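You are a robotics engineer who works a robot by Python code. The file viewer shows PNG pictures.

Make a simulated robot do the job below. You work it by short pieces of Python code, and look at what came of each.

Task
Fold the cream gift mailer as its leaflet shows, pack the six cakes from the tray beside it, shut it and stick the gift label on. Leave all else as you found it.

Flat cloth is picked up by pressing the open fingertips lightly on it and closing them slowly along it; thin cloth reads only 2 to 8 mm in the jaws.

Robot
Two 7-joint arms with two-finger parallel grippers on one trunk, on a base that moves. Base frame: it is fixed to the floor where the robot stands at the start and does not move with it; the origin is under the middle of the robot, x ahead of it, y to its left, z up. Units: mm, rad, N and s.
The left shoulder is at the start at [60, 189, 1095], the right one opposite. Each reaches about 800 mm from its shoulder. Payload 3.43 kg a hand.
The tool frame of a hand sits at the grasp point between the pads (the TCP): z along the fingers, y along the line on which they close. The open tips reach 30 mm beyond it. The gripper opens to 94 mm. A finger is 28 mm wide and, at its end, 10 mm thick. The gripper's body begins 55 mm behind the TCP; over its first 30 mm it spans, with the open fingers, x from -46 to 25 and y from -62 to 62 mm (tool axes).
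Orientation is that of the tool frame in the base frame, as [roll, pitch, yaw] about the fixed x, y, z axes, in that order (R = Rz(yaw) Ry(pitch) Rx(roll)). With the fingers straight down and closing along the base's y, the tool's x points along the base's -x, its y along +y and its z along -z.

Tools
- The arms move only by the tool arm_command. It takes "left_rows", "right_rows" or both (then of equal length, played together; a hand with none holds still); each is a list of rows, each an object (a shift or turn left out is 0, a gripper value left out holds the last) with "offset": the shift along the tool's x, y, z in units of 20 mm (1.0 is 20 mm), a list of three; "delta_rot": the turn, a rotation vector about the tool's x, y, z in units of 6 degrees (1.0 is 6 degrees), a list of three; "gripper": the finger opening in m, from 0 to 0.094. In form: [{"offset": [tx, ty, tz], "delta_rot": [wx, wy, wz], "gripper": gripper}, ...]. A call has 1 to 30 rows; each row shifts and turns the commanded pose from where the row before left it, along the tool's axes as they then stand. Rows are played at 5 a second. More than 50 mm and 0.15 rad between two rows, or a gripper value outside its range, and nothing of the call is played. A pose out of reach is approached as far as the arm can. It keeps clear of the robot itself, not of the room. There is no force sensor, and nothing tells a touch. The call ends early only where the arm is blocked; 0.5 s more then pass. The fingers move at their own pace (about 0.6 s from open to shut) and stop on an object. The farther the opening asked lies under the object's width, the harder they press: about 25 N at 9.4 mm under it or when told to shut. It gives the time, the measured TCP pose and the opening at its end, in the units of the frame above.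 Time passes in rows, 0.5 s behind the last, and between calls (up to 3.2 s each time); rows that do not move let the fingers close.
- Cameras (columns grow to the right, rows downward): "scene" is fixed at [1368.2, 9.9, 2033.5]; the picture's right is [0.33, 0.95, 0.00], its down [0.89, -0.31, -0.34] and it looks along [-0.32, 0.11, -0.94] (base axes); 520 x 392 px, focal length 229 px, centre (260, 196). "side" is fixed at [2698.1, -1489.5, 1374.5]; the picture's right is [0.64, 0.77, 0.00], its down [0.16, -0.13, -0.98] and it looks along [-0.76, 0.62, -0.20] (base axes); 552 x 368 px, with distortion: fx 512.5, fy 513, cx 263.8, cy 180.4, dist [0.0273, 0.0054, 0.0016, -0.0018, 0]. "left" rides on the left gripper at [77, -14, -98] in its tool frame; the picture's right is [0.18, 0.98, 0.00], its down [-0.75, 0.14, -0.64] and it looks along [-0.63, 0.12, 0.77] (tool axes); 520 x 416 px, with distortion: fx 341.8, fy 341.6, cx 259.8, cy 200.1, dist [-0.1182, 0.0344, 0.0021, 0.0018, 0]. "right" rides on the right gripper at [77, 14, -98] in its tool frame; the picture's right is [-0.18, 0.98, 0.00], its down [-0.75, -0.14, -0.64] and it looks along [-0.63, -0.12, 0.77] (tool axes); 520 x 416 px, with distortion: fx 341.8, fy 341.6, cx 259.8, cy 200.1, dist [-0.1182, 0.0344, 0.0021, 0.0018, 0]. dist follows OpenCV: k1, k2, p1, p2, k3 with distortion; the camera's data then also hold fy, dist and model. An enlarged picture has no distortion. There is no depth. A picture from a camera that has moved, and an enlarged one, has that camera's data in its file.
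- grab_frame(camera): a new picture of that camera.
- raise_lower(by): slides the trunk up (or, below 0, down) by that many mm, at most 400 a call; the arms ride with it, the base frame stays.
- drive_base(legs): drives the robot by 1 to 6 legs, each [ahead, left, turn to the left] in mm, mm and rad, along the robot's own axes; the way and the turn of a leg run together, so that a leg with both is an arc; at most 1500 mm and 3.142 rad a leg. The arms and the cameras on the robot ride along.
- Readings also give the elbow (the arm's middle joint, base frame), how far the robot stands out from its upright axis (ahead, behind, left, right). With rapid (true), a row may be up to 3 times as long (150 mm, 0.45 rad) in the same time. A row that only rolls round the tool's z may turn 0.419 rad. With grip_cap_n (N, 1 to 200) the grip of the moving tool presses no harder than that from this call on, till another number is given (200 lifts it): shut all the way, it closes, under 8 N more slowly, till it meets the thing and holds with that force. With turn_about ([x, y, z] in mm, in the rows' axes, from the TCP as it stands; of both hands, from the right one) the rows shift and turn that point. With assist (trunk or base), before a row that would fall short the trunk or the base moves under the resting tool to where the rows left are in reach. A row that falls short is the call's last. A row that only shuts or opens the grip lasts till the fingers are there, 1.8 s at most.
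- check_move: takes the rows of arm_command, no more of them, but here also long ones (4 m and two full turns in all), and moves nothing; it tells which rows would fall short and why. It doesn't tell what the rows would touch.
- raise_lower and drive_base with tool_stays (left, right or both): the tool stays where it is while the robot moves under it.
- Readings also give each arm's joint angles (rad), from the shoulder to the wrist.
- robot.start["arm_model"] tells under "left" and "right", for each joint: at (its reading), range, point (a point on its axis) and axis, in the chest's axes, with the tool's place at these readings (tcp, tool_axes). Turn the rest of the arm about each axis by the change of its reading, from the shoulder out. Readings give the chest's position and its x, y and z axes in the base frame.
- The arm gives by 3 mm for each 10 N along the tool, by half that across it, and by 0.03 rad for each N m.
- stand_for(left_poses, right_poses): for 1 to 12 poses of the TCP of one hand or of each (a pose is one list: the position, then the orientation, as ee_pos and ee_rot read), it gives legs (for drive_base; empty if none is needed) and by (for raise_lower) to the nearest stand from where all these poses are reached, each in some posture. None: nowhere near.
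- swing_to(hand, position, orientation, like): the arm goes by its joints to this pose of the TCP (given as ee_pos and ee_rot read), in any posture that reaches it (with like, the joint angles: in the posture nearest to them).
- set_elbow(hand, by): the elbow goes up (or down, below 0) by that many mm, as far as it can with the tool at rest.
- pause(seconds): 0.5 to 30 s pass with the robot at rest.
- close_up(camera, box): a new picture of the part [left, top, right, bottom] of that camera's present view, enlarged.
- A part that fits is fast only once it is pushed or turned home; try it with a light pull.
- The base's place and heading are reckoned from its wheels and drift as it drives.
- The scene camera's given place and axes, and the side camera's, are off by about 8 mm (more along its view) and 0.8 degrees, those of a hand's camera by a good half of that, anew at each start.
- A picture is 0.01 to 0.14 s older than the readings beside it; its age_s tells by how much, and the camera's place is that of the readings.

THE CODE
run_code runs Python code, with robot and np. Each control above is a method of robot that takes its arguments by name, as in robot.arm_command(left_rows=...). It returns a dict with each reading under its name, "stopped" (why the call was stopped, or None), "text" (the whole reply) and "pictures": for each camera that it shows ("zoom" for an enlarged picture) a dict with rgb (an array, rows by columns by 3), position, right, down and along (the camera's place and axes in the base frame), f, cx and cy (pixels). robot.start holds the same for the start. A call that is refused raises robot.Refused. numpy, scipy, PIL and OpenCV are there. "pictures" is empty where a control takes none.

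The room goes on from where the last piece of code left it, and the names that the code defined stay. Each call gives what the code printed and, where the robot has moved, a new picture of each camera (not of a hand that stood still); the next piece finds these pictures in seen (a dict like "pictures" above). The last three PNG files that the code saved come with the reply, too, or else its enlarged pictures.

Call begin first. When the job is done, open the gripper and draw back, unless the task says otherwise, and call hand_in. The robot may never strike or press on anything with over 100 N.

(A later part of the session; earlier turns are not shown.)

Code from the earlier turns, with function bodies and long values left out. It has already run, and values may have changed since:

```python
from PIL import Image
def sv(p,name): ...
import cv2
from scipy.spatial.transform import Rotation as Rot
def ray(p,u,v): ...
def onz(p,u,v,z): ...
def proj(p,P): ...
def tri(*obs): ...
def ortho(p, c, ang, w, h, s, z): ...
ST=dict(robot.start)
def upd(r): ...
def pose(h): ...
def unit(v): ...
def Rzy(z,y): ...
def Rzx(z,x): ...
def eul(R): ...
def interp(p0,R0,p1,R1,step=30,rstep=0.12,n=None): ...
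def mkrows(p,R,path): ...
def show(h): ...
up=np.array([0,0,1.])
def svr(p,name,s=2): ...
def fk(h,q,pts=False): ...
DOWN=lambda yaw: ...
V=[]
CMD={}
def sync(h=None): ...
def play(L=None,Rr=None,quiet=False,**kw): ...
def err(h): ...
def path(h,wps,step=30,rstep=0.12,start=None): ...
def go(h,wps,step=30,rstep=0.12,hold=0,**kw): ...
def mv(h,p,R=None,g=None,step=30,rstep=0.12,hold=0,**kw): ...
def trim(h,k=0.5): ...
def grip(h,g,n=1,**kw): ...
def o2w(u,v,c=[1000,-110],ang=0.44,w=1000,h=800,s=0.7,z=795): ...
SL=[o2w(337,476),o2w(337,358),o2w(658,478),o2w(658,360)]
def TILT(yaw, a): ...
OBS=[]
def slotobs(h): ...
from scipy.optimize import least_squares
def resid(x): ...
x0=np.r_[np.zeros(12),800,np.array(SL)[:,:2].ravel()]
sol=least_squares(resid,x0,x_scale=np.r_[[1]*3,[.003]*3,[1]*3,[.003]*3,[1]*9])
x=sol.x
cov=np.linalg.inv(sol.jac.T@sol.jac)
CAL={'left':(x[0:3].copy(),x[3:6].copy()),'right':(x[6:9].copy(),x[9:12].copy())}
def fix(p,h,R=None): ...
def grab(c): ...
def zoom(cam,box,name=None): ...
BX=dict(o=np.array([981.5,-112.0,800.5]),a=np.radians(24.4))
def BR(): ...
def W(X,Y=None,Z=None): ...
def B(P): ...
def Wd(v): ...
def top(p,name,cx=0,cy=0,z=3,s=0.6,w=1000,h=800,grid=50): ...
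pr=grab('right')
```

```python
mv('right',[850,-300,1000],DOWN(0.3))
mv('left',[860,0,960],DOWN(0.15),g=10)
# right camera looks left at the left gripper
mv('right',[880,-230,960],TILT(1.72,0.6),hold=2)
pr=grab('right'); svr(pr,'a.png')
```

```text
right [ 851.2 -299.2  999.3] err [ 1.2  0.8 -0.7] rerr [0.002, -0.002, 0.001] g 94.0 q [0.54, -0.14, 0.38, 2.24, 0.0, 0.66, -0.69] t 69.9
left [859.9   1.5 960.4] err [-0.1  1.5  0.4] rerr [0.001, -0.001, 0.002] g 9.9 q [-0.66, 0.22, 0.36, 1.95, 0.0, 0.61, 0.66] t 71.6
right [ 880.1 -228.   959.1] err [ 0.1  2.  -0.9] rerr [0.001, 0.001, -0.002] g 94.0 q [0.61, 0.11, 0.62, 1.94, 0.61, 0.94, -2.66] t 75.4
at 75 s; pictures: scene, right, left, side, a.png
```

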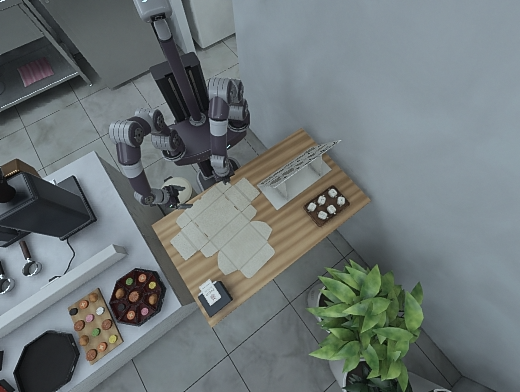

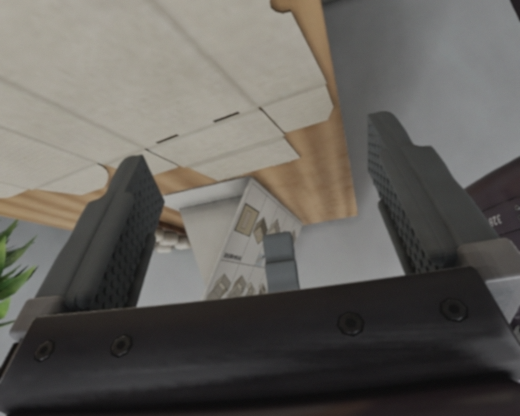

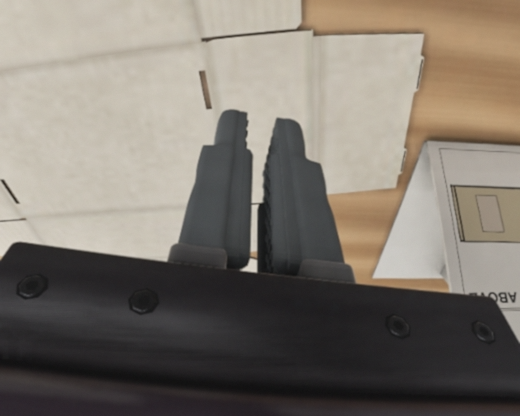

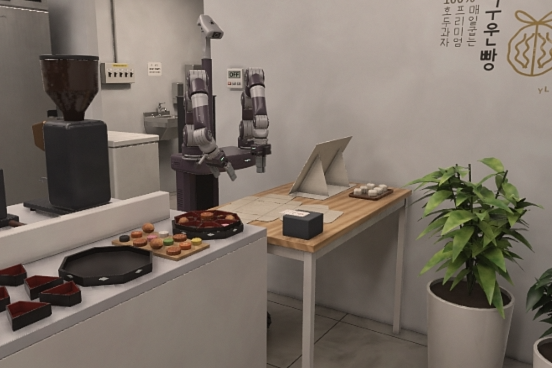

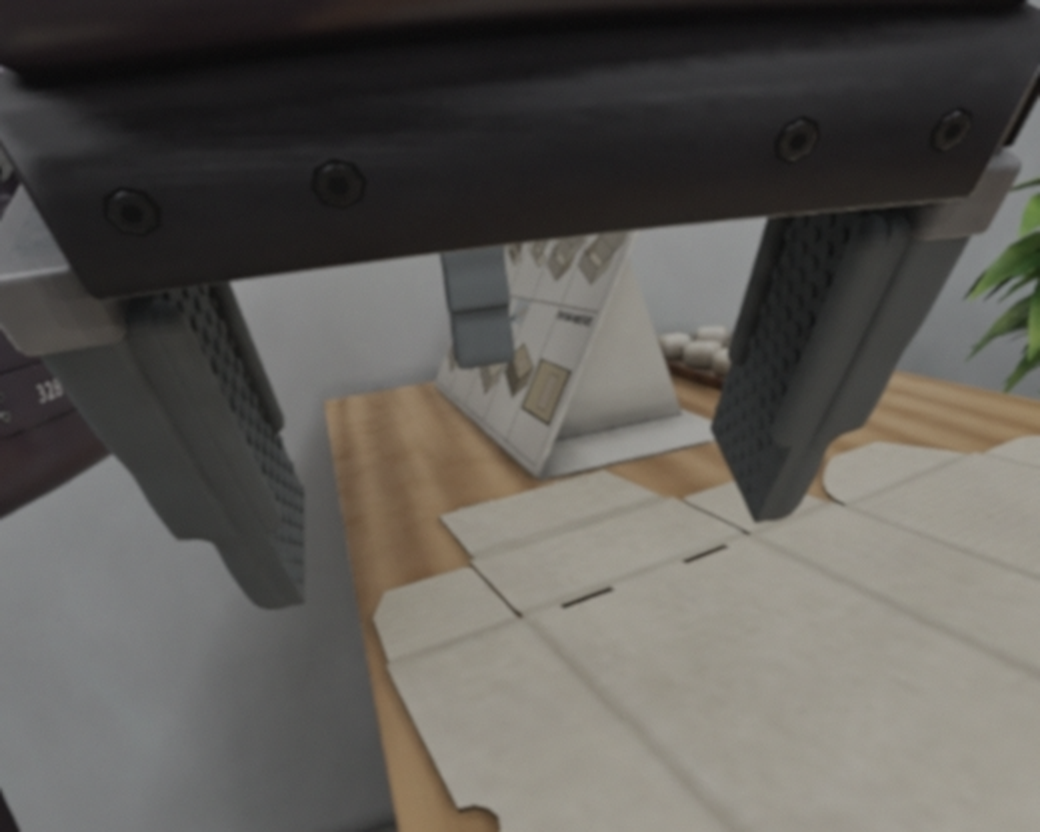

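```python
def plane(p,c,ex,ey,name,s=0.4,w=800,h=800,grid=20,x0=0,y0=0):
    uu,vv=np.meshgrid(np.arange(w),np.arange(h))
    c=np.array(c,float); ex=np.array(ex,float); ey=np.array(ey,float)
    P=c+(x0+(uu-w/2)*s)[...,None]*ex+(y0+(h/2-vv)*s)[...,None]*ey
    q=proj(p,P.reshape(-1,3)).reshape(h,w,2).astype(np.float32)
    D=P-np.array(p['position']); dep=D@np.array(p['along'])/np.linalg.norm(D,axis=2); q[dep<=0.55]=-10
    im=cv2.remap(np.asarray(p['rgb']).astype(np.uint8),q[...,0],q[...,1],cv2.INTER_CUBIC)
    if grid:
        ov=im.copy()
        for X in range(-600,601,grid):
            u=int(round(w/2+(X-x0)/s)); v=int(round(h/2-(X-y0)/s))
            cv2.line(ov,(u,0),(u,h),(255,0,0),1); cv2.line(ov,(0,v),(w,v),(255,0,0),1)
            cv2.putText(im,str(X),(u+2,12),0,0.4,(255,255,0),1); cv2.putText(im,str(X),(2,v-2),0,0.4,(255,255,0),1)
        im=cv2.addWeighted(im,0.8,ov,0.2,0)
    if name: Image.fromarray(im).save(name)
    return im
mv('left',[860,20,900],DOWN(0.15),g=10)
mv('right',[900,-250,1000],TILT(1.6,0.95),hold=2)
pr=zoom('right',[150,0,400,260]); p,R=pose('left')
plane(pr,p,-R[:,0],-R[:,2],'a.png',y0=80)
mv('left',[860,20,900],DOWN(0.15-1.57),g=10,hold=2)
pr=zoom('right',[150,0,400,260]); p,R=pose('left')
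plane(pr,p,R[:,1],-R[:,2],'b.png',y0=80)
```

```text
left [859.2  20.1 900.6] err [-0.8  0.1  0.6] rerr [-0.004, 0.001, 0.002] g 9.9 q [-0.61, 0.3, 0.46, 1.96, 0.01, 0.42, 0.61] t 76.4
right [ 883.  -231.9  968.6] err [-17.   18.1 -31.4] rerr [-0.282, -0.027, 0.094] g 94.0 q [0.65, 0.26, 0.42, 2.03, 0.66, 0.97, -2.73] t 77.2
left [861.3  19.1 900.7] err [ 1.3 -0.9  0.7] rerr [-0.007, 0.005, -0.003] g 9.9 q [-0.61, 0.24, 0.61, 1.85, 0.02, 0.43, -0.98] t 80.5
at 81 s; pictures: scene, right, left, side, a.png, b.png
```

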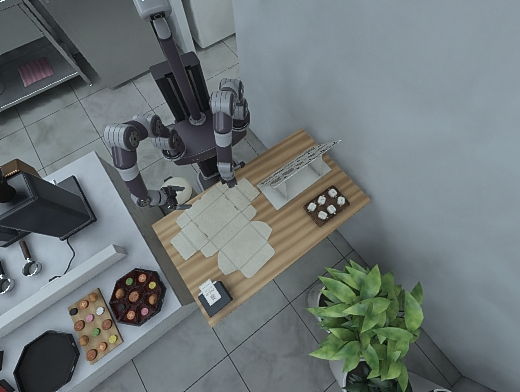

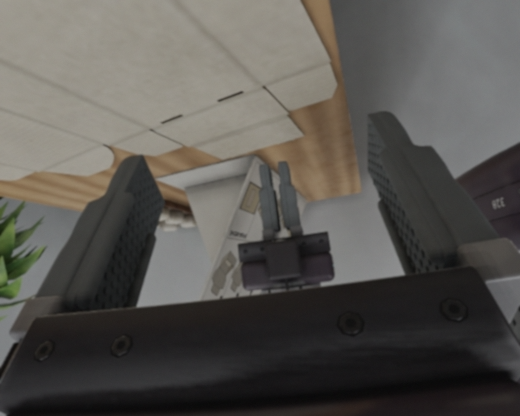

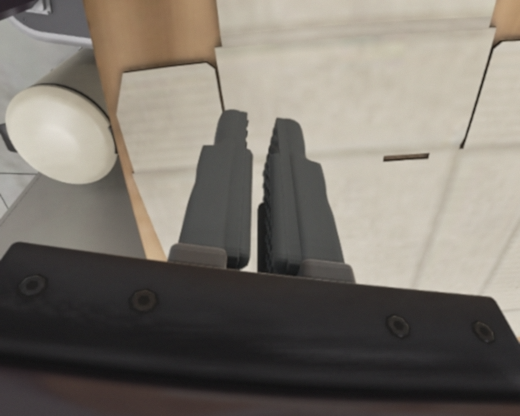

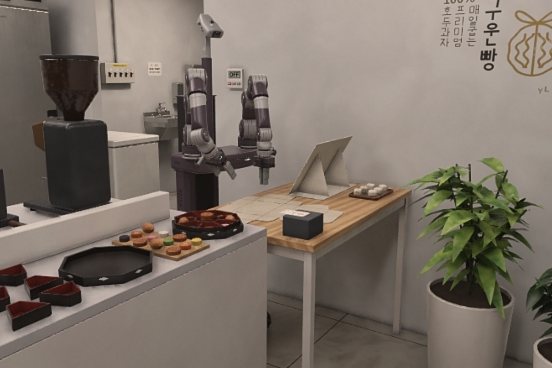

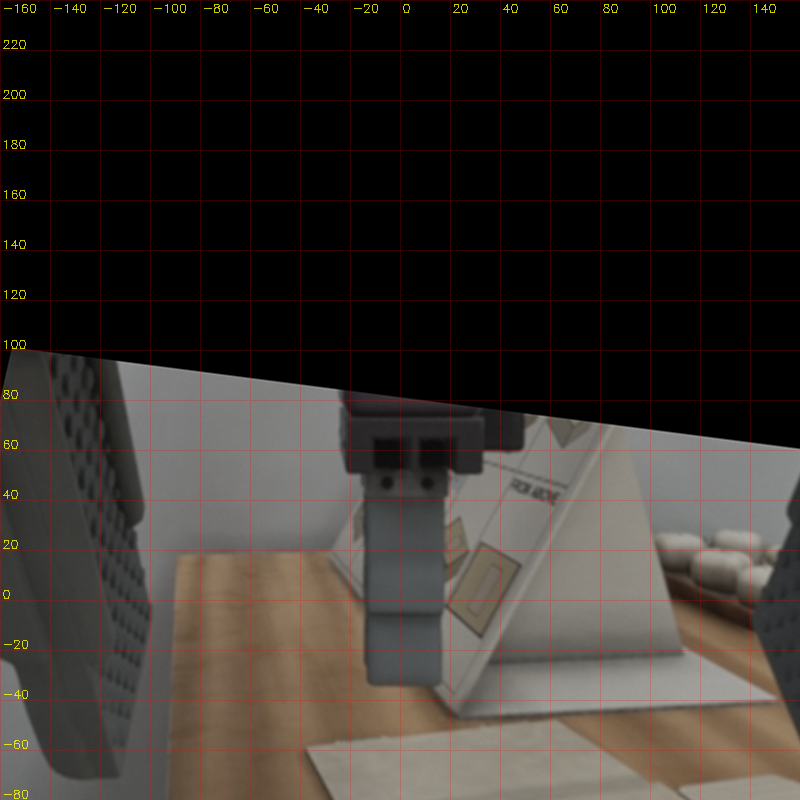

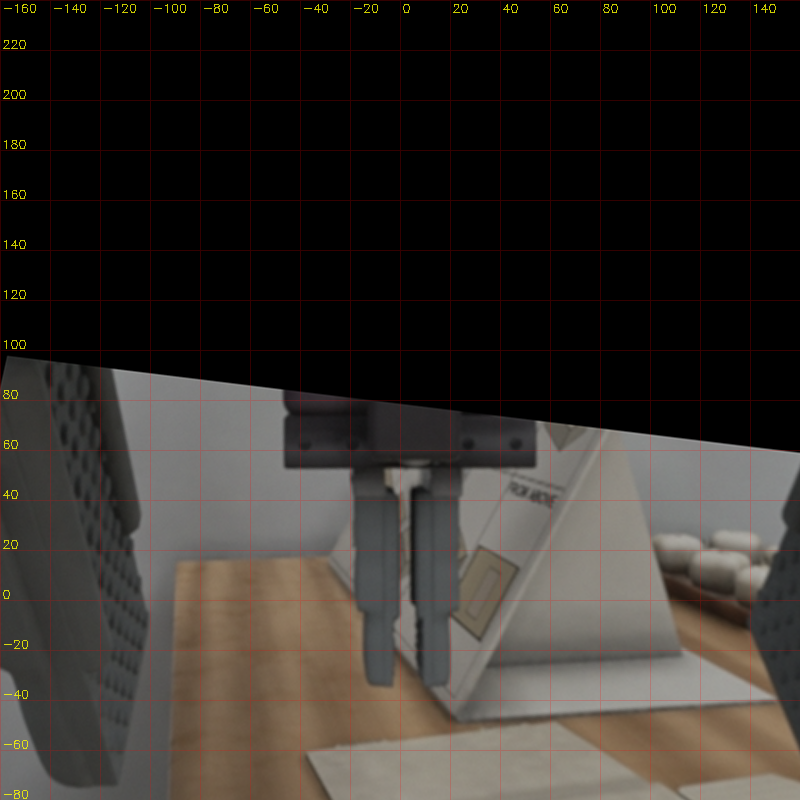

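```python
import time
sync('right')
class Short(Exception): pass
def play(L=None,Rr=None,quiet=False,check=True,**kw):
    paths={}
    if L: paths['left']=list(L)
    if Rr: paths['right']=list(Rr)
    n=max(len(v) for v in paths.values())
    for h,v in paths.items():
        while len(v)<n: v.append(v[-1])
    for i in range(0,n,30):
        args={h+'_rows':mkrows(*CMD[h],v[i:i+30]) for h,v in paths.items()}
        if check:
            c=robot.check_move(**args)
            if not c['text'].startswith('every row is in reach'): raise Short(f'chunk {i}: '+c['text'])
        r=upd(robot.arm_command(**args,**kw))
        for h,v in paths.items(): CMD[h]=(v[min(i+29,n-1)][0].copy(),v[min(i+29,n-1)][1].copy())
        bad=[h for h in paths if np.linalg.norm(pose(h)[0]-CMD[h][0])>15]
        first=r['text'].split('\n')[0]
        if r['stopped'] or bad or not first.startswith('t:'):
            print('STOPPED',r['stopped']); print(r['text'])
            for h in paths: err(h); sync(h)
            raise Short('stopped')
    if not quiet:
        for h in paths: err(h)
    return r
def err(h):
    p,R=pose(h); c,C=CMD[h]
    print(h,'B',B(p),'errB',B(p)-B(c),'rerr',np.round(Rot.from_matrix(R@C.T).as_rotvec()@BR(),3).tolist(),'g',ST[h+'_gripper_width'],'q',np.round(ST[h+'_joint angles'],2).tolist(),'t',ST['t'])
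mv('right',[880,-300,980],DOWN(0.4))
trim('right')
aB=BX['a']
mv('left',W(-40,0,70),DOWN(aB),g=0,hold=3)
trim('left',0.7)
for z in [40,37,35,33,31,29]:
    mv('left',W(-40,0,z),step=10,hold=2)
```

```text
right B [ 129.8 -170.9  180.2] errB [ 0.5 -0.8  0.7] rerr [-0.0, -0.002, -0.001] g 94.0 q [0.5, 0.1, 0.25, 2.26, -0.0, 0.53, -0.74] t 83.3
left B [-40.7   0.8  71.2] errB [-0.7  0.8  1.2] rerr [0.001, -0.004, -0.0] g 0.0 q [-0.7, 0.69, 0.42, 1.32, 0.0, 0.7, 0.97] t 87.4
left B [-39.9   0.2  42. ] errB [0.1 0.2 2. ] rerr [0.0, -0.001, -0.0] g 0.0 q [-0.7, 0.75, 0.44, 1.29, 0.0, 0.65, 0.97] t 88.9
left B [-39.7  -0.6  38.2] errB [ 0.3 -0.6  1.2] rerr [0.0, -0.002, -0.0] g 0.0 q [-0.7, 0.76, 0.44, 1.29, 0.0, 0.65, 0.97] t 89.8
left B [-39.1   0.5  35.3] errB [0.9 0.5 0.3] rerr [0.0, -0.002, -0.0] g 0.0 q [-0.7, 0.77, 0.44, 1.28, 0.0, 0.64, 0.97] t 90.4
left B [-38.8  -1.2  34. ] errB [ 1.2 -1.2  1. ] rerr [0.0, -0.002, -0.0] g 0.0 q [-0.7, 0.77, 0.44, 1.28, 0.0, 0.64, 0.97] t 91.1
left B [-38.9  -1.1  32.3] errB [ 1.1 -1.1  1.3] rerr [0.0, -0.001, -0.0] g 0.0 q [-0.7, 0.78, 0.44, 1.28, 0.0, 0.64, 0.97] t 91.8
left B [-38.9  -1.1  32.2] errB [ 1.1 -1.1  3.2] rerr [0.0, -0.001, -0.0] g 0.0 q [-0.7, 0.78, 0.44, 1.27, 0.0, 0.64, 0.97] t 92.7
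at 93 s; pictures: scene, right, left, side
```

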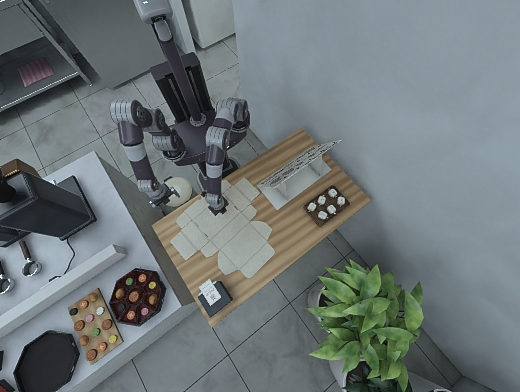

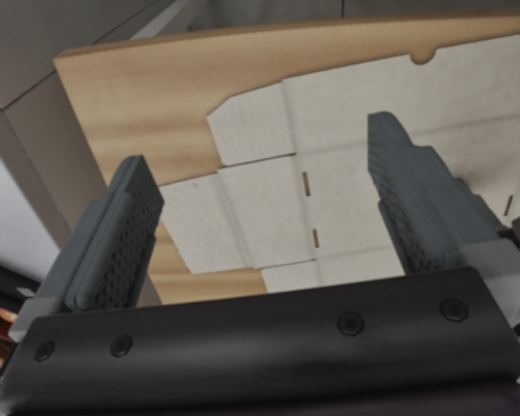

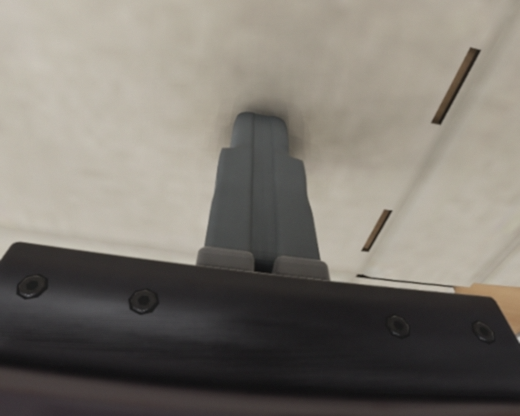

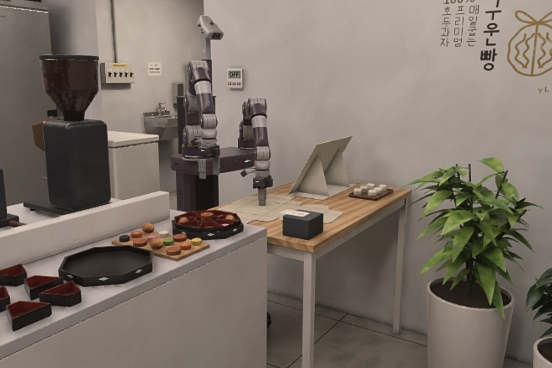

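```python
mv('left',W(-40,0,45),step=10)
mv('left',W(-65,10,45),step=15)
mv('left',W(-65,10,27),step=8,hold=1)
mv('right',W(80,-172,70),DOWN(aB),g=0,hold=3)
trim('right',0.7)
for z in [40,34,32,30,28.5]:
    mv('right',W(80,-172,z),step=10,hold=2)
```

```text
left B [-39.9  -0.   46.4] errB [ 0.1 -0.   1.4] rerr [0.002, -0.002, -0.0] g 0.0 q [-0.7, 0.74, 0.44, 1.3, 0.0, 0.66, 0.97] t 93.5
left B [-64.9   9.9  44.1] errB [ 0.1 -0.1 -0.9] rerr [0.0, -0.002, -0.0] g 0.0 q [-0.64, 0.7, 0.47, 1.35, 0.0, 0.62, 0.92] t 94.3
left B [-63.3   9.7  33. ] errB [ 1.7 -0.3  6. ] rerr [0.002, -0.002, -0.0] g 0.0 q [-0.65, 0.74, 0.47, 1.33, 0.0, 0.6, 0.92] t 95.1
right B [  80.7 -170.8   69.9] errB [ 0.7  1.2 -0.1] rerr [0.005, 0.001, 0.003] g 0.0 q [0.35, 0.28, 0.48, 2.28, 0.04, 0.09, -0.68] t 97.5
right B [  79.3 -173.8   39. ] errB [-0.7 -1.8 -1. ] rerr [-0.002, 0.001, 0.001] g 0.0 q [0.36, 0.31, 0.63, 2.18, 0.11, 0.01, -0.74] t 98.6
right B [  81.1 -172.9   33.7] errB [ 1.1 -0.9 -0.3] rerr [-0.001, -0.001, 0.001] g 0.0 q [0.35, 0.34, 0.66, 2.15, 0.02, -0.01, -0.66] t 99.9
right B [  81.  -174.    31.1] errB [ 1.  -2.  -0.9] rerr [0.001, -0.001, 0.001] g 0.0 q [0.35, 0.34, 0.67, 2.14, -0.01, -0.02, -0.62] t 100.5
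right B [  78.8 -172.2   28.4] errB [-1.2 -0.2 -1.6] rerr [0.0, 0.001, 0.001] g 0.0 q [0.36, 0.36, 0.66, 2.15, -0.05, -0.03, -0.59] t 101.2
right B [  79.3 -173.9   28.6] errB [-0.7 -1.9  0.1] rerr [0.0, 0.002, 0.003] g 0.0 q [0.36, 0.39, 0.65, 2.15, -0.06, -0.04, -0.58] t 101.9
at 102 s; pictures: scene, right, left, side
```

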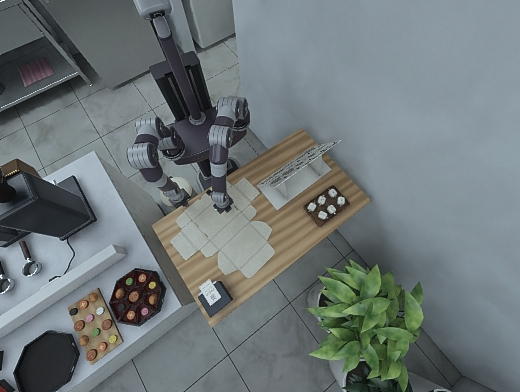

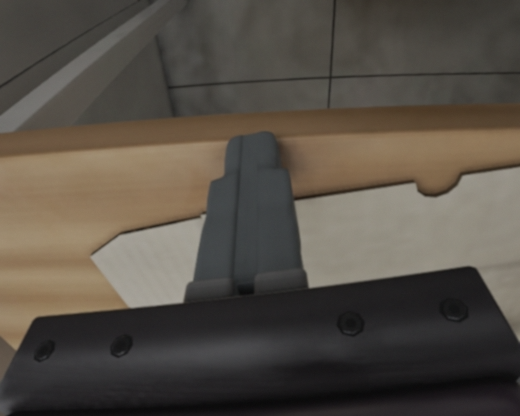

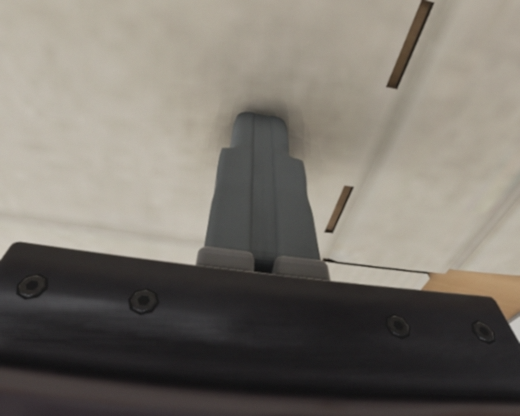

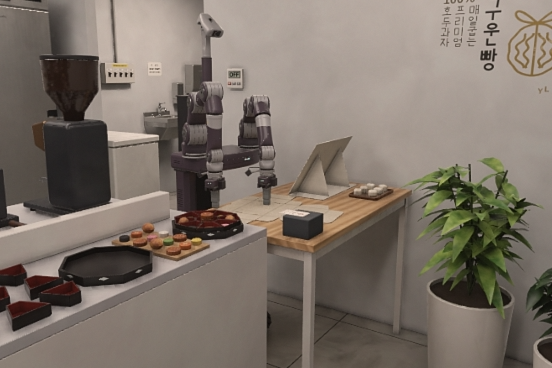

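```python
for z in [27.5,26,24.5]:
    mv('right',W(80,-172,z),step=10,hold=2)
err('left')
zoom('right',[180,100,480,230],'a.png')
```

```text
right B [  79.4 -173.8   28.6] errB [-0.6 -1.8  1.1] rerr [-0.004, 0.002, 0.001] g 0.0 q [0.36, 0.38, 0.66, 2.14, -0.04, -0.04, -0.6] t 102.6
right B [  79.4 -173.8   28.6] errB [-0.6 -1.8  2.6] rerr [-0.004, 0.002, 0.001] g 0.0 q [0.35, 0.38, 0.66, 2.14, -0.03, -0.04, -0.61] t 103.3
right B [  79.4 -173.8   28.6] errB [-0.6 -1.8  4.1] rerr [-0.004, 0.002, 0.001] g 0.0 q [0.35, 0.38, 0.67, 2.13, -0.02, -0.04, -0.62] t 104.0
left B [-63.2   9.8  33. ] errB [ 1.8 -0.2  6. ] rerr [0.005, -0.003, -0.0] g 0.0 q [-0.65, 0.76, 0.48, 1.32, 0.0, 0.58, 0.92] t 104.0
at 104 s; pictures: scene, side, a.png
```

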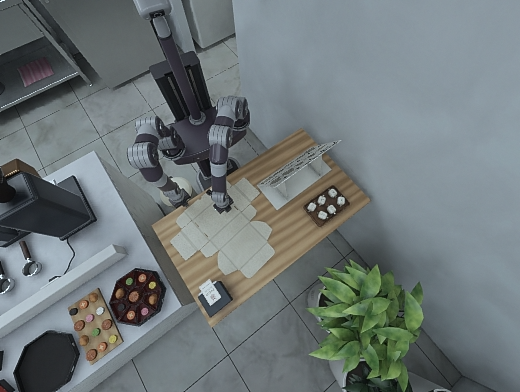

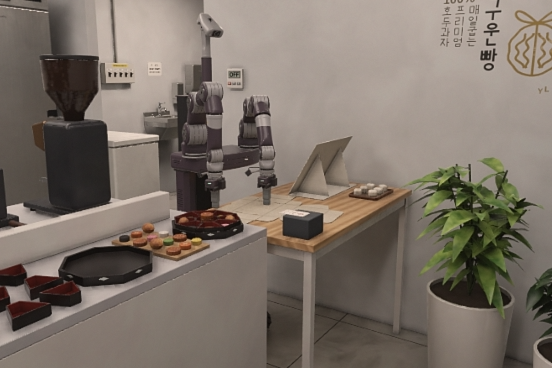

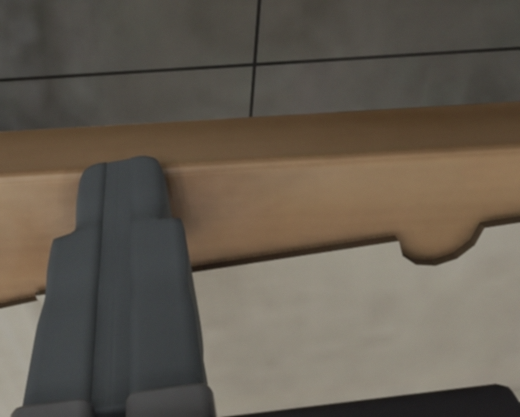

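```python
mv('right',W(80,-172,29),step=10,hold=1)
for y in [-168,-165,-163,-161]:
    mv('right',W(80,y,29),step=10,hold=2)
P=[]
for th in np.radians([3,6,10,14,18,22,26,30]):
    P.append((W(80,-75.5-71.5*np.cos(th)-14,29+73*np.sin(th)),DOWN(aB),None))
play(Rr=P+[P[-1]])
```

```text
right B [  80.7 -172.8   29.8] errB [ 0.7 -0.8  0.8] rerr [0.0, 0.002, 0.003] g 0.0 q [0.35, 0.38, 0.66, 2.14, -0.06, -0.04, -0.58] t 104.8
right B [  79.7 -169.9   29.4] errB [-0.3 -1.9  0.4] rerr [0.0, 0.002, 0.001] g 0.0 q [0.35, 0.41, 0.64, 2.14, -0.06, -0.05, -0.57] t 105.6
right B [  79.6 -166.    29.9] errB [-0.4 -1.   0.9] rerr [0.0, 0.002, 0.001] g 0.0 q [0.34, 0.42, 0.63, 2.14, -0.06, -0.04, -0.56] t 106.2
right B [  80.1 -164.2   29.1] errB [ 0.1 -1.2  0.1] rerr [0.0, 0.002, 0.001] g 0.0 q [0.33, 0.42, 0.62, 2.13, -0.07, -0.04, -0.55] t 106.9
right B [  80.4 -163.8   29. ] errB [ 0.4 -2.8  0. ] rerr [-0.003, 0.002, 0.002] g 0.0 q [0.33, 0.43, 0.62, 2.13, -0.08, -0.04, -0.54] t 107.6
right B [  79.1 -153.7   65.9] errB [-0.9 -2.3  0.4] rerr [0.004, -0.003, -0.003] g 0.0 q [0.3, 0.35, 0.47, 2.23, 0.0, 0.09, -0.58] t 109.6
at 110 s; pictures: scene, right, side
```

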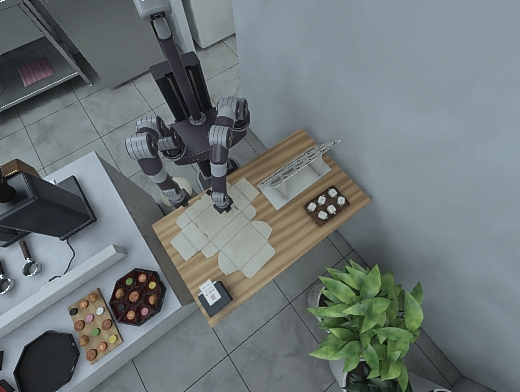

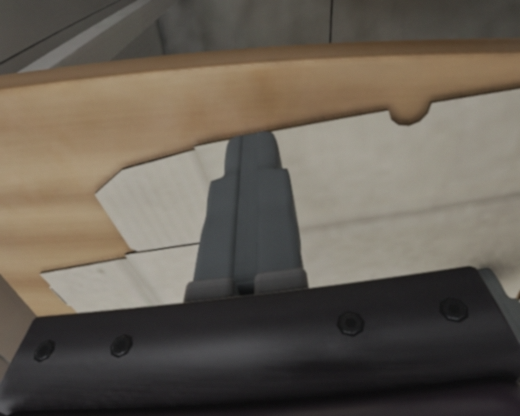

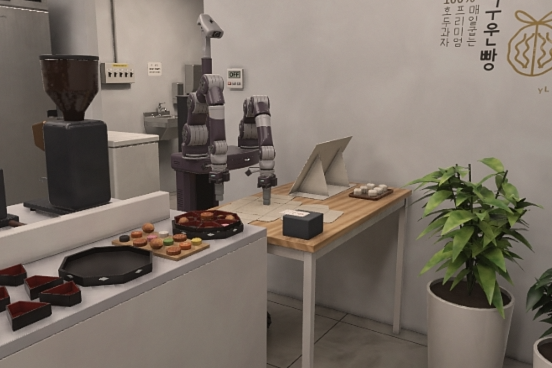

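```python
pr=grab('right'); top(pr,'a.png',70,-100,z=2.3,s=0.3,grid=20)
pl=grab('left'); top(pl,'b.png',-70,20,z=2.3,s=0.3,grid=20)
```

```text
at 110 s; pictures: a.png, b.png
```

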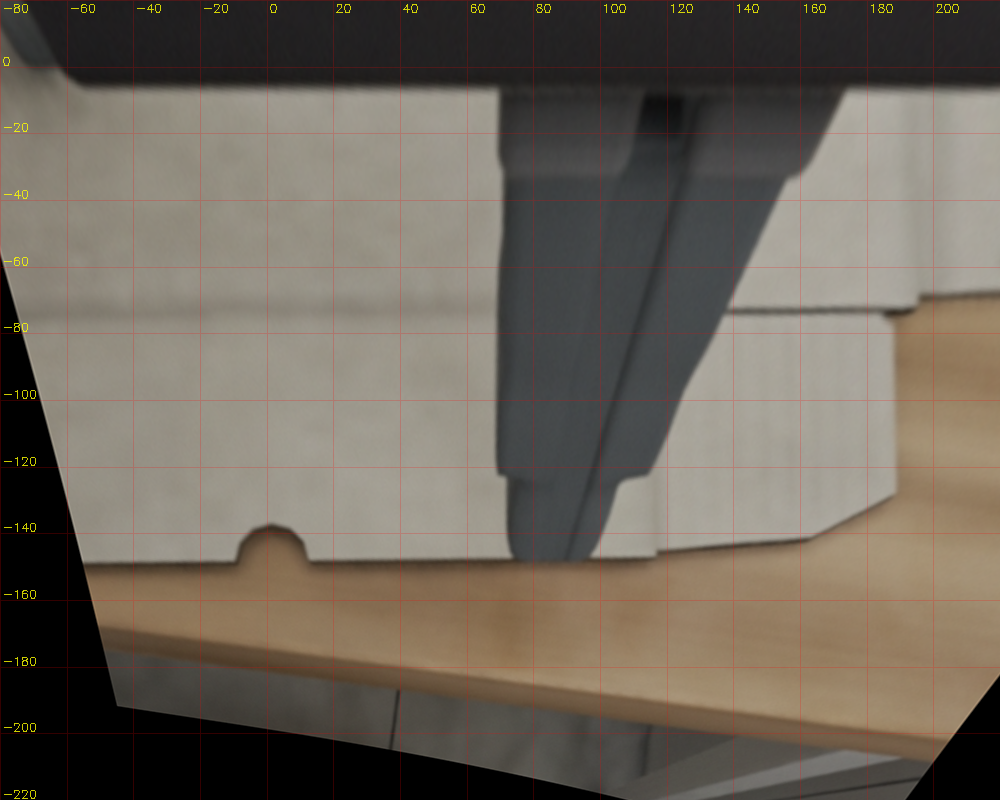

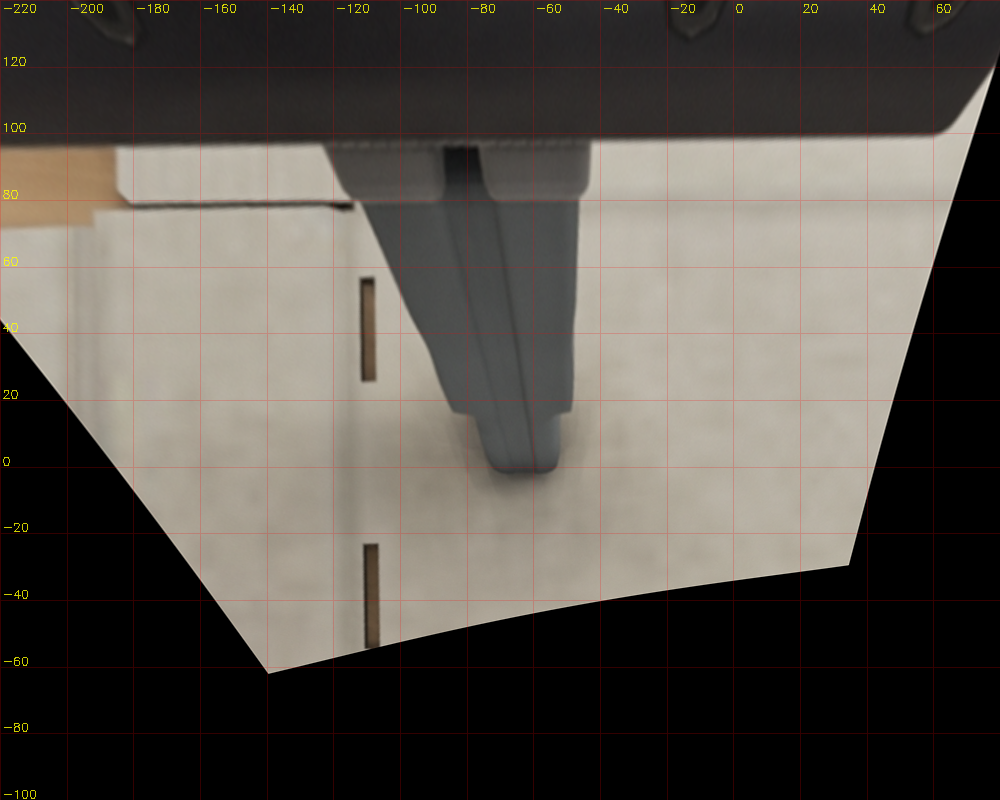

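```python
def findslots(h,z=2.3,verbose=True):
    full=grab(h); out={}
    for i,(X,Y) in enumerate([(-109.7,-40),(-109.7,40),(109.7,-40),(109.7,40)]):
        c=W(X,Y,z); u,v=proj(full,c)[0]
        if (c-full['position'])@full['along']<0.6*np.linalg.norm(c-full['position']): continue
        if not(15<u<505 and 10<v<270): continue
        d=np.linalg.norm(c-full['position']); r=min(120,max(43,341*45/d))
        l=int(np.clip(u-r,0,520-2*r)); t=int(np.clip(v-0.8*r,0,416-1.6*r))
        zz=zoom(h,[l,t,l+2*r,t+1.6*r])
        im=ortho(zz,c[:2],BX['a'],240,320,0.25,c[2]); g=im.astype(float).mean(2)
        if (g>0).sum()<100: continue
        med=np.percentile(g[g>0],70)
        n,lab,st,cen=cv2.connectedComponentsWithStats(((g<0.72*med)&(g>0)).astype(np.uint8))
        for k in range(1,n):
            x_,y_,w,hh,ar=st[k]
            if 118<hh<140 and w<50 and 14<ar/hh<24:
                out[i]=np.array([X+(cen[k][0]-120)*.25,Y+(160-cen[k][1])*.25])
    if verbose: print('slots',out)
    return out
def setbox(out):
    nom=np.array([(-109.7,-40),(-109.7,40),(109.7,-40),(109.7,40)])[list(out)]; m=np.array(list(out.values()))
    a=nom-nom.mean(0); b=m-m.mean(0); th=np.arctan2((a[:,0]*b[:,1]-a[:,1]*b[:,0]).sum(),(a*b).sum())
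    Rm=np.array([[np.cos(th),-np.sin(th)],[np.sin(th),np.cos(th)]]); t=m.mean(0)-Rm@nom.mean(0)
    shiftbox(t[0],t[1],np.degrees(th))
def shiftbox(dx,dy,deg):
    global aB
    BX['o']=W(dx,dy,0); BX['a']+=np.radians(deg); aB=BX['a']; print('box moved',round(dx,1),round(dy,1),round(deg,2),'->',BX['o'],np.degrees(aB))
shiftbox(0.3,2.3,0.8)
mv('left',W(-65,10,45),step=10,quiet=True)
mv('left',W(-45,35,45),DOWN(aB),step=15,quiet=True)
mv('left',W(-45,35,25),step=8,hold=1)
mv('right',W(-45,-174,66),DOWN(aB),hold=1)
mv('right',W(-45,-174,28.5),step=10,hold=2)
for y in [-167,-163,-160,-158]:
    mv('right',W(-45,y,28.5),step=10,hold=2)
```

```text
box moved 0.3 2.3 0.8 -> [ 983.7 -111.3  800.5] 25.2
left B [-46.   32.7  32.9] errB [-1.  -2.3  7.9] rerr [0.001, -0.004, 0.003] g 0.0 q [-0.63, 0.84, 0.4, 1.19, 0.0, 0.7, 0.92] t 112.4
Traceback (most recent call last):
  File "code24", line 33, in <module>
    mv('right',W(-45,-174,66),DOWN(aB),hold=1)
    ~~^^^^^^^^^^^^^^^^^^^^^^^^^^^^^^^^^^^^^^^^
  File "code14", line 36, in mv
    def mv(h,p,R=None,g=None,step=30,rstep=0.12,hold=0,**kw): return go(h,[(p,R,g)],step,rstep,hold,**kw)
                                                                     ~~^^^^^^^^^^^^^^^^^^^^^^^^^^^^^^^^^^
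  File "code14", line 35, in go
    return play(**{('L' if h=='left' else 'Rr'):P},**kw)
  File "code19", line 17, in play
    if not c['text'].startswith('every row is in reach'): raise Short(f'chunk {i}: '+c['text'])
                                                          ^^^^^^^^^^^^^^^^^^^^^^^^^^^^^^^^^^^^^
Short: chunk 0: right hand would fall short: row 4, 5 (row 4: the arm would meet the robot's body; short by 9.0 mm and 0.0 rad; the last pose is in reach with the trunk moved by -50.0 mm; with assist the robot looks for a place from which the rows are in reach)
at 112 s; pictures: scene, left, side
```

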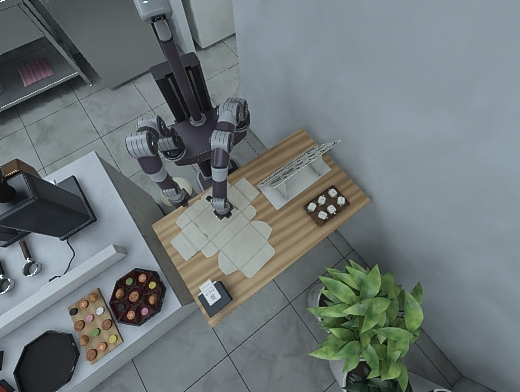

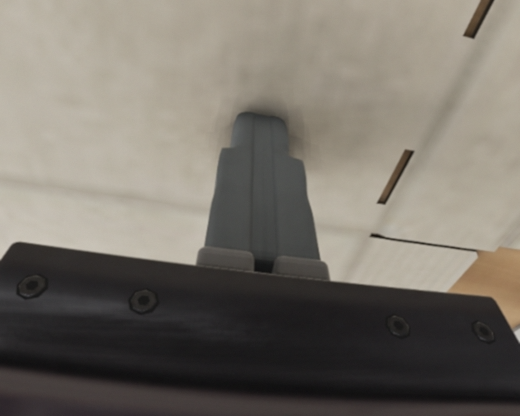

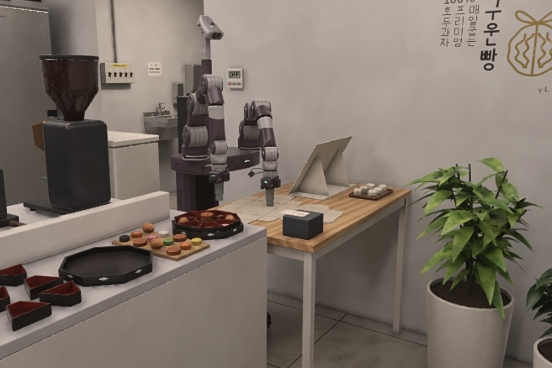

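```python
def RB(z,y=None,x=None):
    return Rzy(Wd(z),Wd(y)) if y is not None else Rzx(Wd(z),Wd(x))
def at(Pb,R,off):  # TCP such that tool point off lies at box point Pb
    return W(Pb)-R@np.array(off,float)
t7=np.radians(7)
Rp=RB([0,np.sin(t7),-np.cos(t7)],x=[1,0,0]); print(Rp.T@Wd([0,1,0]))
sg=np.sign((Rp.T@Wd([0,1,0]))[1])
padc=[0,-sg*17,30]
mv('right',at([60,-160,40],Rp,padc),Rp,g=34,hold=1)
mv('right',at([-35,-160,30],Rp,padc),Rp,hold=2); trim('right',0.6)
for z in [5,1,-1,-2.5]:
    mv('right',at([-35,-158,z],Rp,padc),step=10,hold=2)
```

```text
[-0.  -1.   0.1]
right B [  60.7 -148.6   71.1] errB [ 0.7 -1.8 -0.7] rerr [-0.003, 0.005, -0.0] g 33.7 q [0.28, -0.14, 1.01, 1.99, 0.34, 0.2, -2.48] t 115.9
right B [ -34.8 -147.4   61. ] errB [ 0.2 -0.6 -0.8] rerr [-0.003, 0.0, -0.002] g 33.7 q [-0.13, -0.14, 1.01, 2.12, 0.54, 0.04, -2.26] t 117.5
right B [ -35.7 -144.5   37.2] errB [-0.7  0.3  0.4] rerr [-0.002, 0.0, -0.001] g 33.7 q [-0.14, -0.19, 1.22, 1.96, 0.55, 0.04, -2.28] t 118.6
right B [ -34.1 -145.5   32.1] errB [ 0.9 -0.8 -0.7] rerr [-0.002, 0.0, -0.001] g 33.7 q [-0.14, -0.2, 1.25, 1.94, 0.56, 0.04, -2.28] t 119.4
right B [ -34.9 -145.6   33.6] errB [ 0.1 -0.8  2.8] rerr [-0.001, 0.001, 0.0] g 33.8 q [-0.14, -0.19, 1.25, 1.94, 0.56, 0.03, -2.28] t 120.0
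right B [ -34.9 -145.6   33.6] errB [ 0.1 -0.8  4.3] rerr [-0.001, 0.001, 0.0] g 34.0 q [-0.14, -0.18, 1.24, 1.94, 0.55, 0.03, -2.27] t 120.7
at 121 s; pictures: scene, right, side
```

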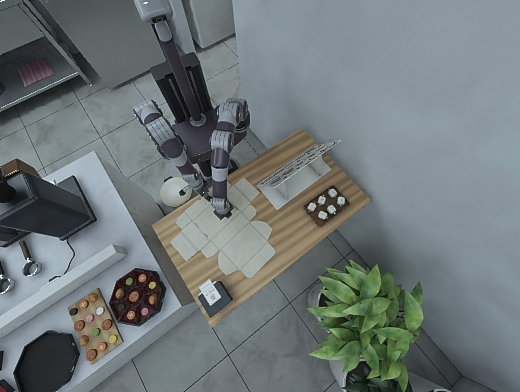

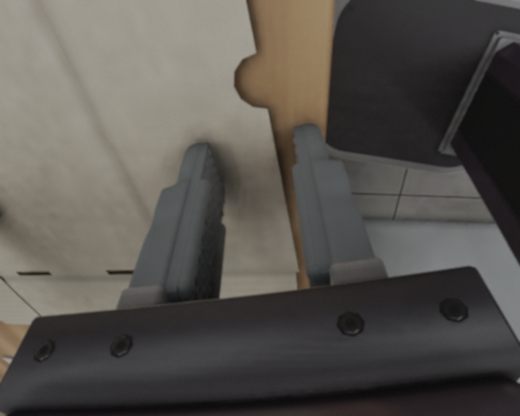

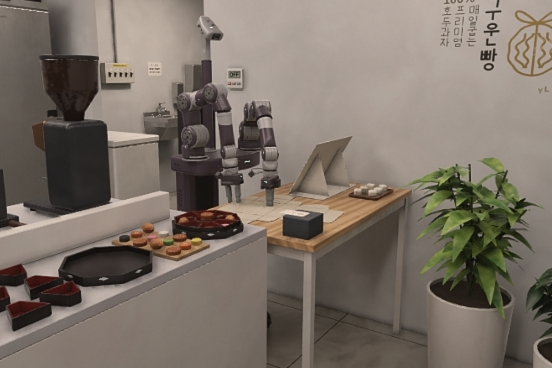

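```python
t7=np.radians(4.5); Rp=RB([0,np.sin(t7),-np.cos(t7)],x=[1,0,0]); padc=[0,-sg*24,30]
mv('right',at([-35,-158,4],Rp,padc),Rp,g=48,step=10,hold=2)
for y,z in [(-157,0),(-152,0),(-149,0),(-146,0),(-144,0)]:
    mv('right',at([-35,y,z],Rp,padc),step=10,hold=2)
zoom('right',[200,40,400,200],'a.png')
P=[(at([-35,-75.5-68.5*np.cos(th),73*np.sin(th)],Rp,padc),Rp,None) for th in np.radians([2,4,7,10,14,18])]
play(Rr=P+[P[-1]]); err('left')
```

```text
right B [ -35.7 -138.8   36.4] errB [-0.7 -2.4  0.6] rerr [0.002, -0.001, -0.001] g 48.0 q [-0.15, 0.0, 1.02, 2.02, 0.53, 0.02, -2.24] t 121.6
right B [ -36.6 -136.3   31.9] errB [-1.6 -0.9  0.1] rerr [0.002, -0.002, -0.001] g 48.0 q [-0.16, 0.0, 1.04, 2.0, 0.54, 0.02, -2.24] t 122.3
right B [ -35.3 -131.1   33. ] errB [-0.3 -0.6  1.2] rerr [0.002, -0.001, -0.001] g 48.0 q [-0.15, 0.04, 1.01, 2.0, 0.53, 0.02, -2.24] t 123.0
right B [ -36.1 -128.6   30.9] errB [-1.1 -1.2 -0.9] rerr [0.0, -0.001, -0.001] g 48.4 q [-0.16, 0.06, 0.99, 2.0, 0.53, 0.02, -2.23] t 123.7
right B [ -35.5 -128.1   31.9] errB [-0.5 -3.6  0.1] rerr [-0.005, 0.0, -0.002] g 49.2 q [-0.16, 0.09, 0.96, 2.01, 0.52, 0.02, -2.23] t 124.4
right B [ -36.1 -126.5   31.8] errB [-1.1 -4.1  0. ] rerr [-0.01, 0.0, -0.001] g 49.7 q [-0.16, 0.12, 0.92, 2.02, 0.52, 0.02, -2.22] t 125.2
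right B [ -35.6 -119.2   54.5] errB [-0.6 -0.1  0.2] rerr [0.001, -0.002, -0.002] g 48.0 q [-0.16, 0.17, 0.72, 2.15, 0.5, 0.02, -2.2] t 126.8
left B [-42.7  35.3  32.8] errB [2.3 0.3 7.8] rerr [0.001, -0.006, 0.003] g 0.0 q [-0.63, 0.84, 0.4, 1.2, 0.0, 0.7, 0.92] t 126.8
at 127 s; pictures: scene, right, side, a.png
```

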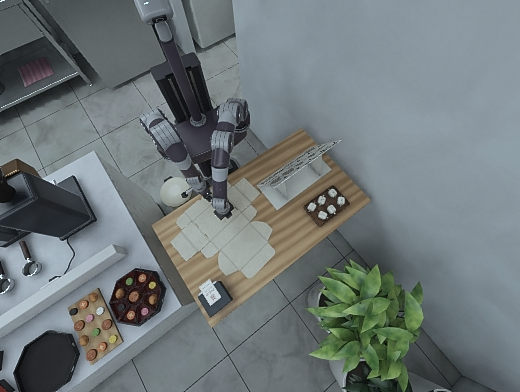

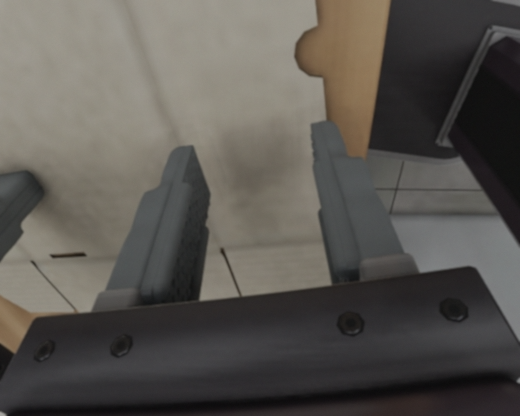

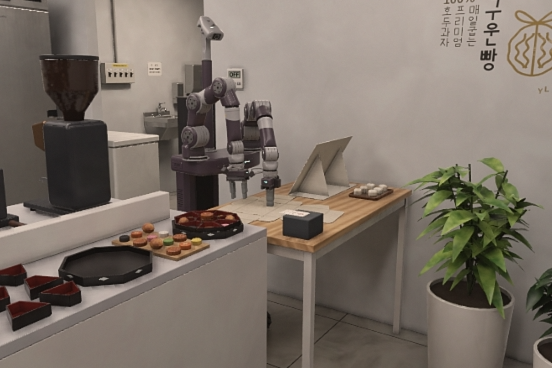

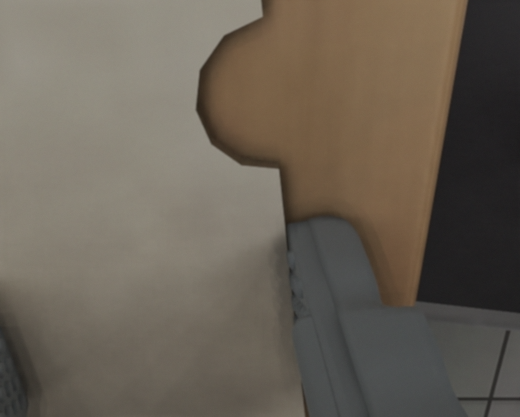

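```python
mv('right',W(60,-140,100),Rp,quiet=True)
mv('right',W(160,-130,170),DOWN(aB),g=94)
mv('left',W(-45,35,60),step=15,quiet=True)
mv('left',W(-30,20,60),g=94,hold=3)
s1=findslots('left'); s2=findslots('right')
pr=grab('right'); top(pr,'a.png',120,-70,z=-1,s=0.5,grid=20)
```

```text
right B [ 160.5 -128.9  170.8] errB [0.5 1.1 0.8] rerr [-0.0, -0.002, -0.002] g 93.8 q [0.47, 0.26, 0.22, 2.06, -0.0, 0.61, -0.76] t 131.3
left B [-29.2  18.5  60.2] errB [ 0.8 -1.5  0.2] rerr [-0.001, 0.004, 0.002] g 93.6 q [-0.67, 0.8, 0.38, 1.21, -0.0, 0.76, 0.97] t 133.2
slots {0: array([-109.8,  -37.6])}
slots {2: array([109.3, -38.1]), 3: array([109.8,  42.6])}
at 133 s; pictures: scene, right, left, side, a.png
```

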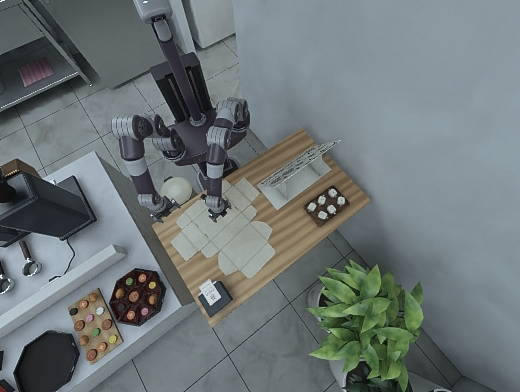

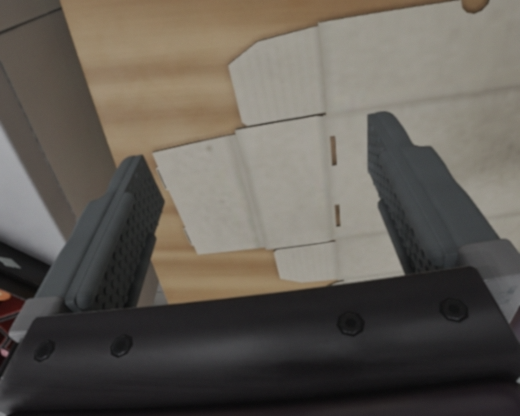

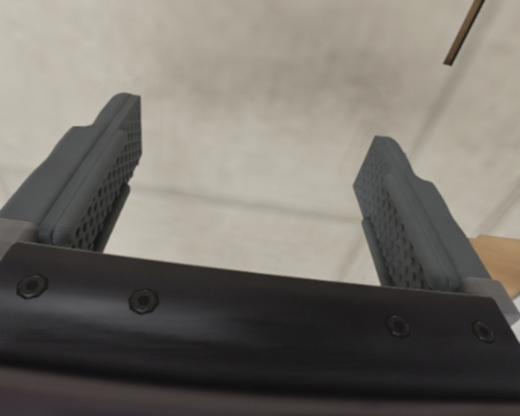

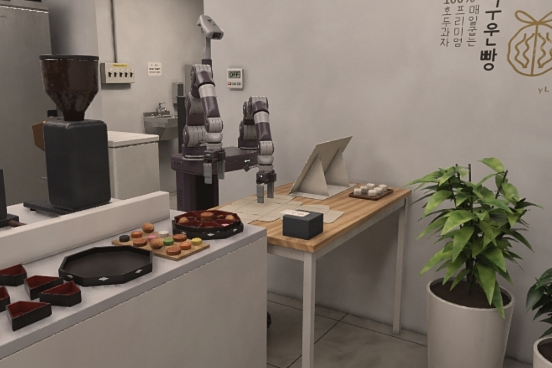

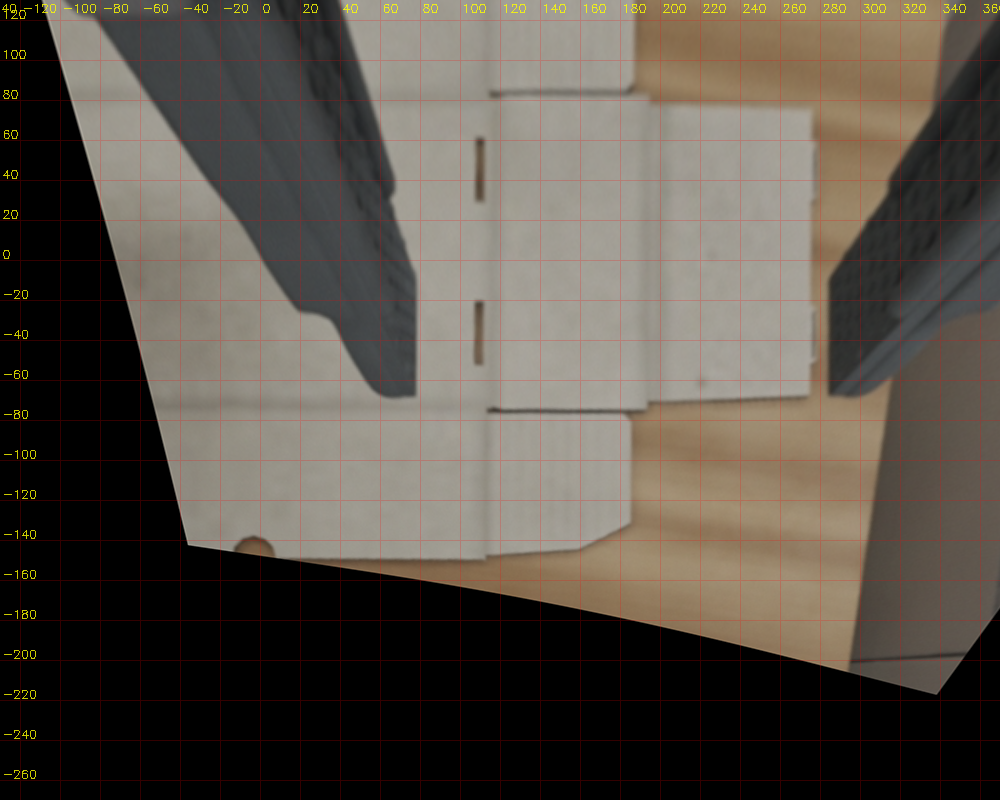

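```python
setbox({**s1,**s2})
TB=dict(o=np.array([909.8,-469.6,800.5]),a=np.radians(16.7))
def TW(X,Y,Z=0):
    a=TB['a']; return TB['o']+np.array([X*np.sin(a)+Y*np.cos(a),-X*np.cos(a)+Y*np.sin(a),Z])
def T(P):
    a=TB['a']; d=np.array(P,float)-TB['o']; return np.array([d[0]*np.sin(a)-d[1]*np.cos(a),d[0]*np.cos(a)+d[1]*np.sin(a),d[2]])
print(T(BX['o']))
def carry(h,o1,a1,step=12,rstep=0.03):
    # move hand rigidly with box from present box pose to (o1,a1)
    global aB
    p,R=CMD[h]; o0=BX['o'].copy(); a0=BX['a']
    n=int(np.ceil(max(np.linalg.norm(o1-o0)/step,abs(a1-a0)/rstep,1))); P=[]
    for i in range(1,n+1):
        M=Rot.from_rotvec([0,0,(a1-a0)*i/n]).as_matrix()
        P.append((o0+(o1-o0)*i/n+M@(p-o0),M@R,None))
    r=play(**{('L' if h=='left' else 'Rr'):P+[P[-1]]},quiet=True)
    BX['o']=np.array(o1,float); BX['a']=a1; aB=a1; err(h)
mv('left',W(-30,20,38),DOWN(aB),step=10,hold=1)
mv('left',W(-30,20,30),step=5,hold=1)
carry('left',TW(-300,95),TB['a'])
s1=findslots('left'); s2=findslots('right')
```

```text
box moved -0.1 2.4 -0.06 -> [ 985.8 -110.2  800.5] 25.14325270670754
[-322.4  176.1    0. ]
left B [-29.7  20.2  38.5] errB [0.3 0.2 0.5] rerr [-0.001, 0.004, 0.003] g 93.6 q [-0.67, 0.85, 0.39, 1.18, -0.0, 0.72, 0.96] t 134.3
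left B [-29.5  19.6  31.8] errB [ 0.5 -0.4  1.8] rerr [0.0, -0.002, 0.003] g 93.7 q [-0.67, 0.86, 0.39, 1.18, 0.0, 0.71, 0.96] t 135.0
left B [-29.6  18.   33. ] errB [ 0.4 -2.   3. ] rerr [0.001, -0.001, -0.005] g 93.7 q [-0.83, 0.76, 0.46, 1.3, -0.0, 0.62, 0.97] t 137.0
slots {}
slots {3: array([99.4, 37.6])}
at 137 s; pictures: scene, left, side, 286_zoom.png, 288_zoom.png, 289_zoom.png
```

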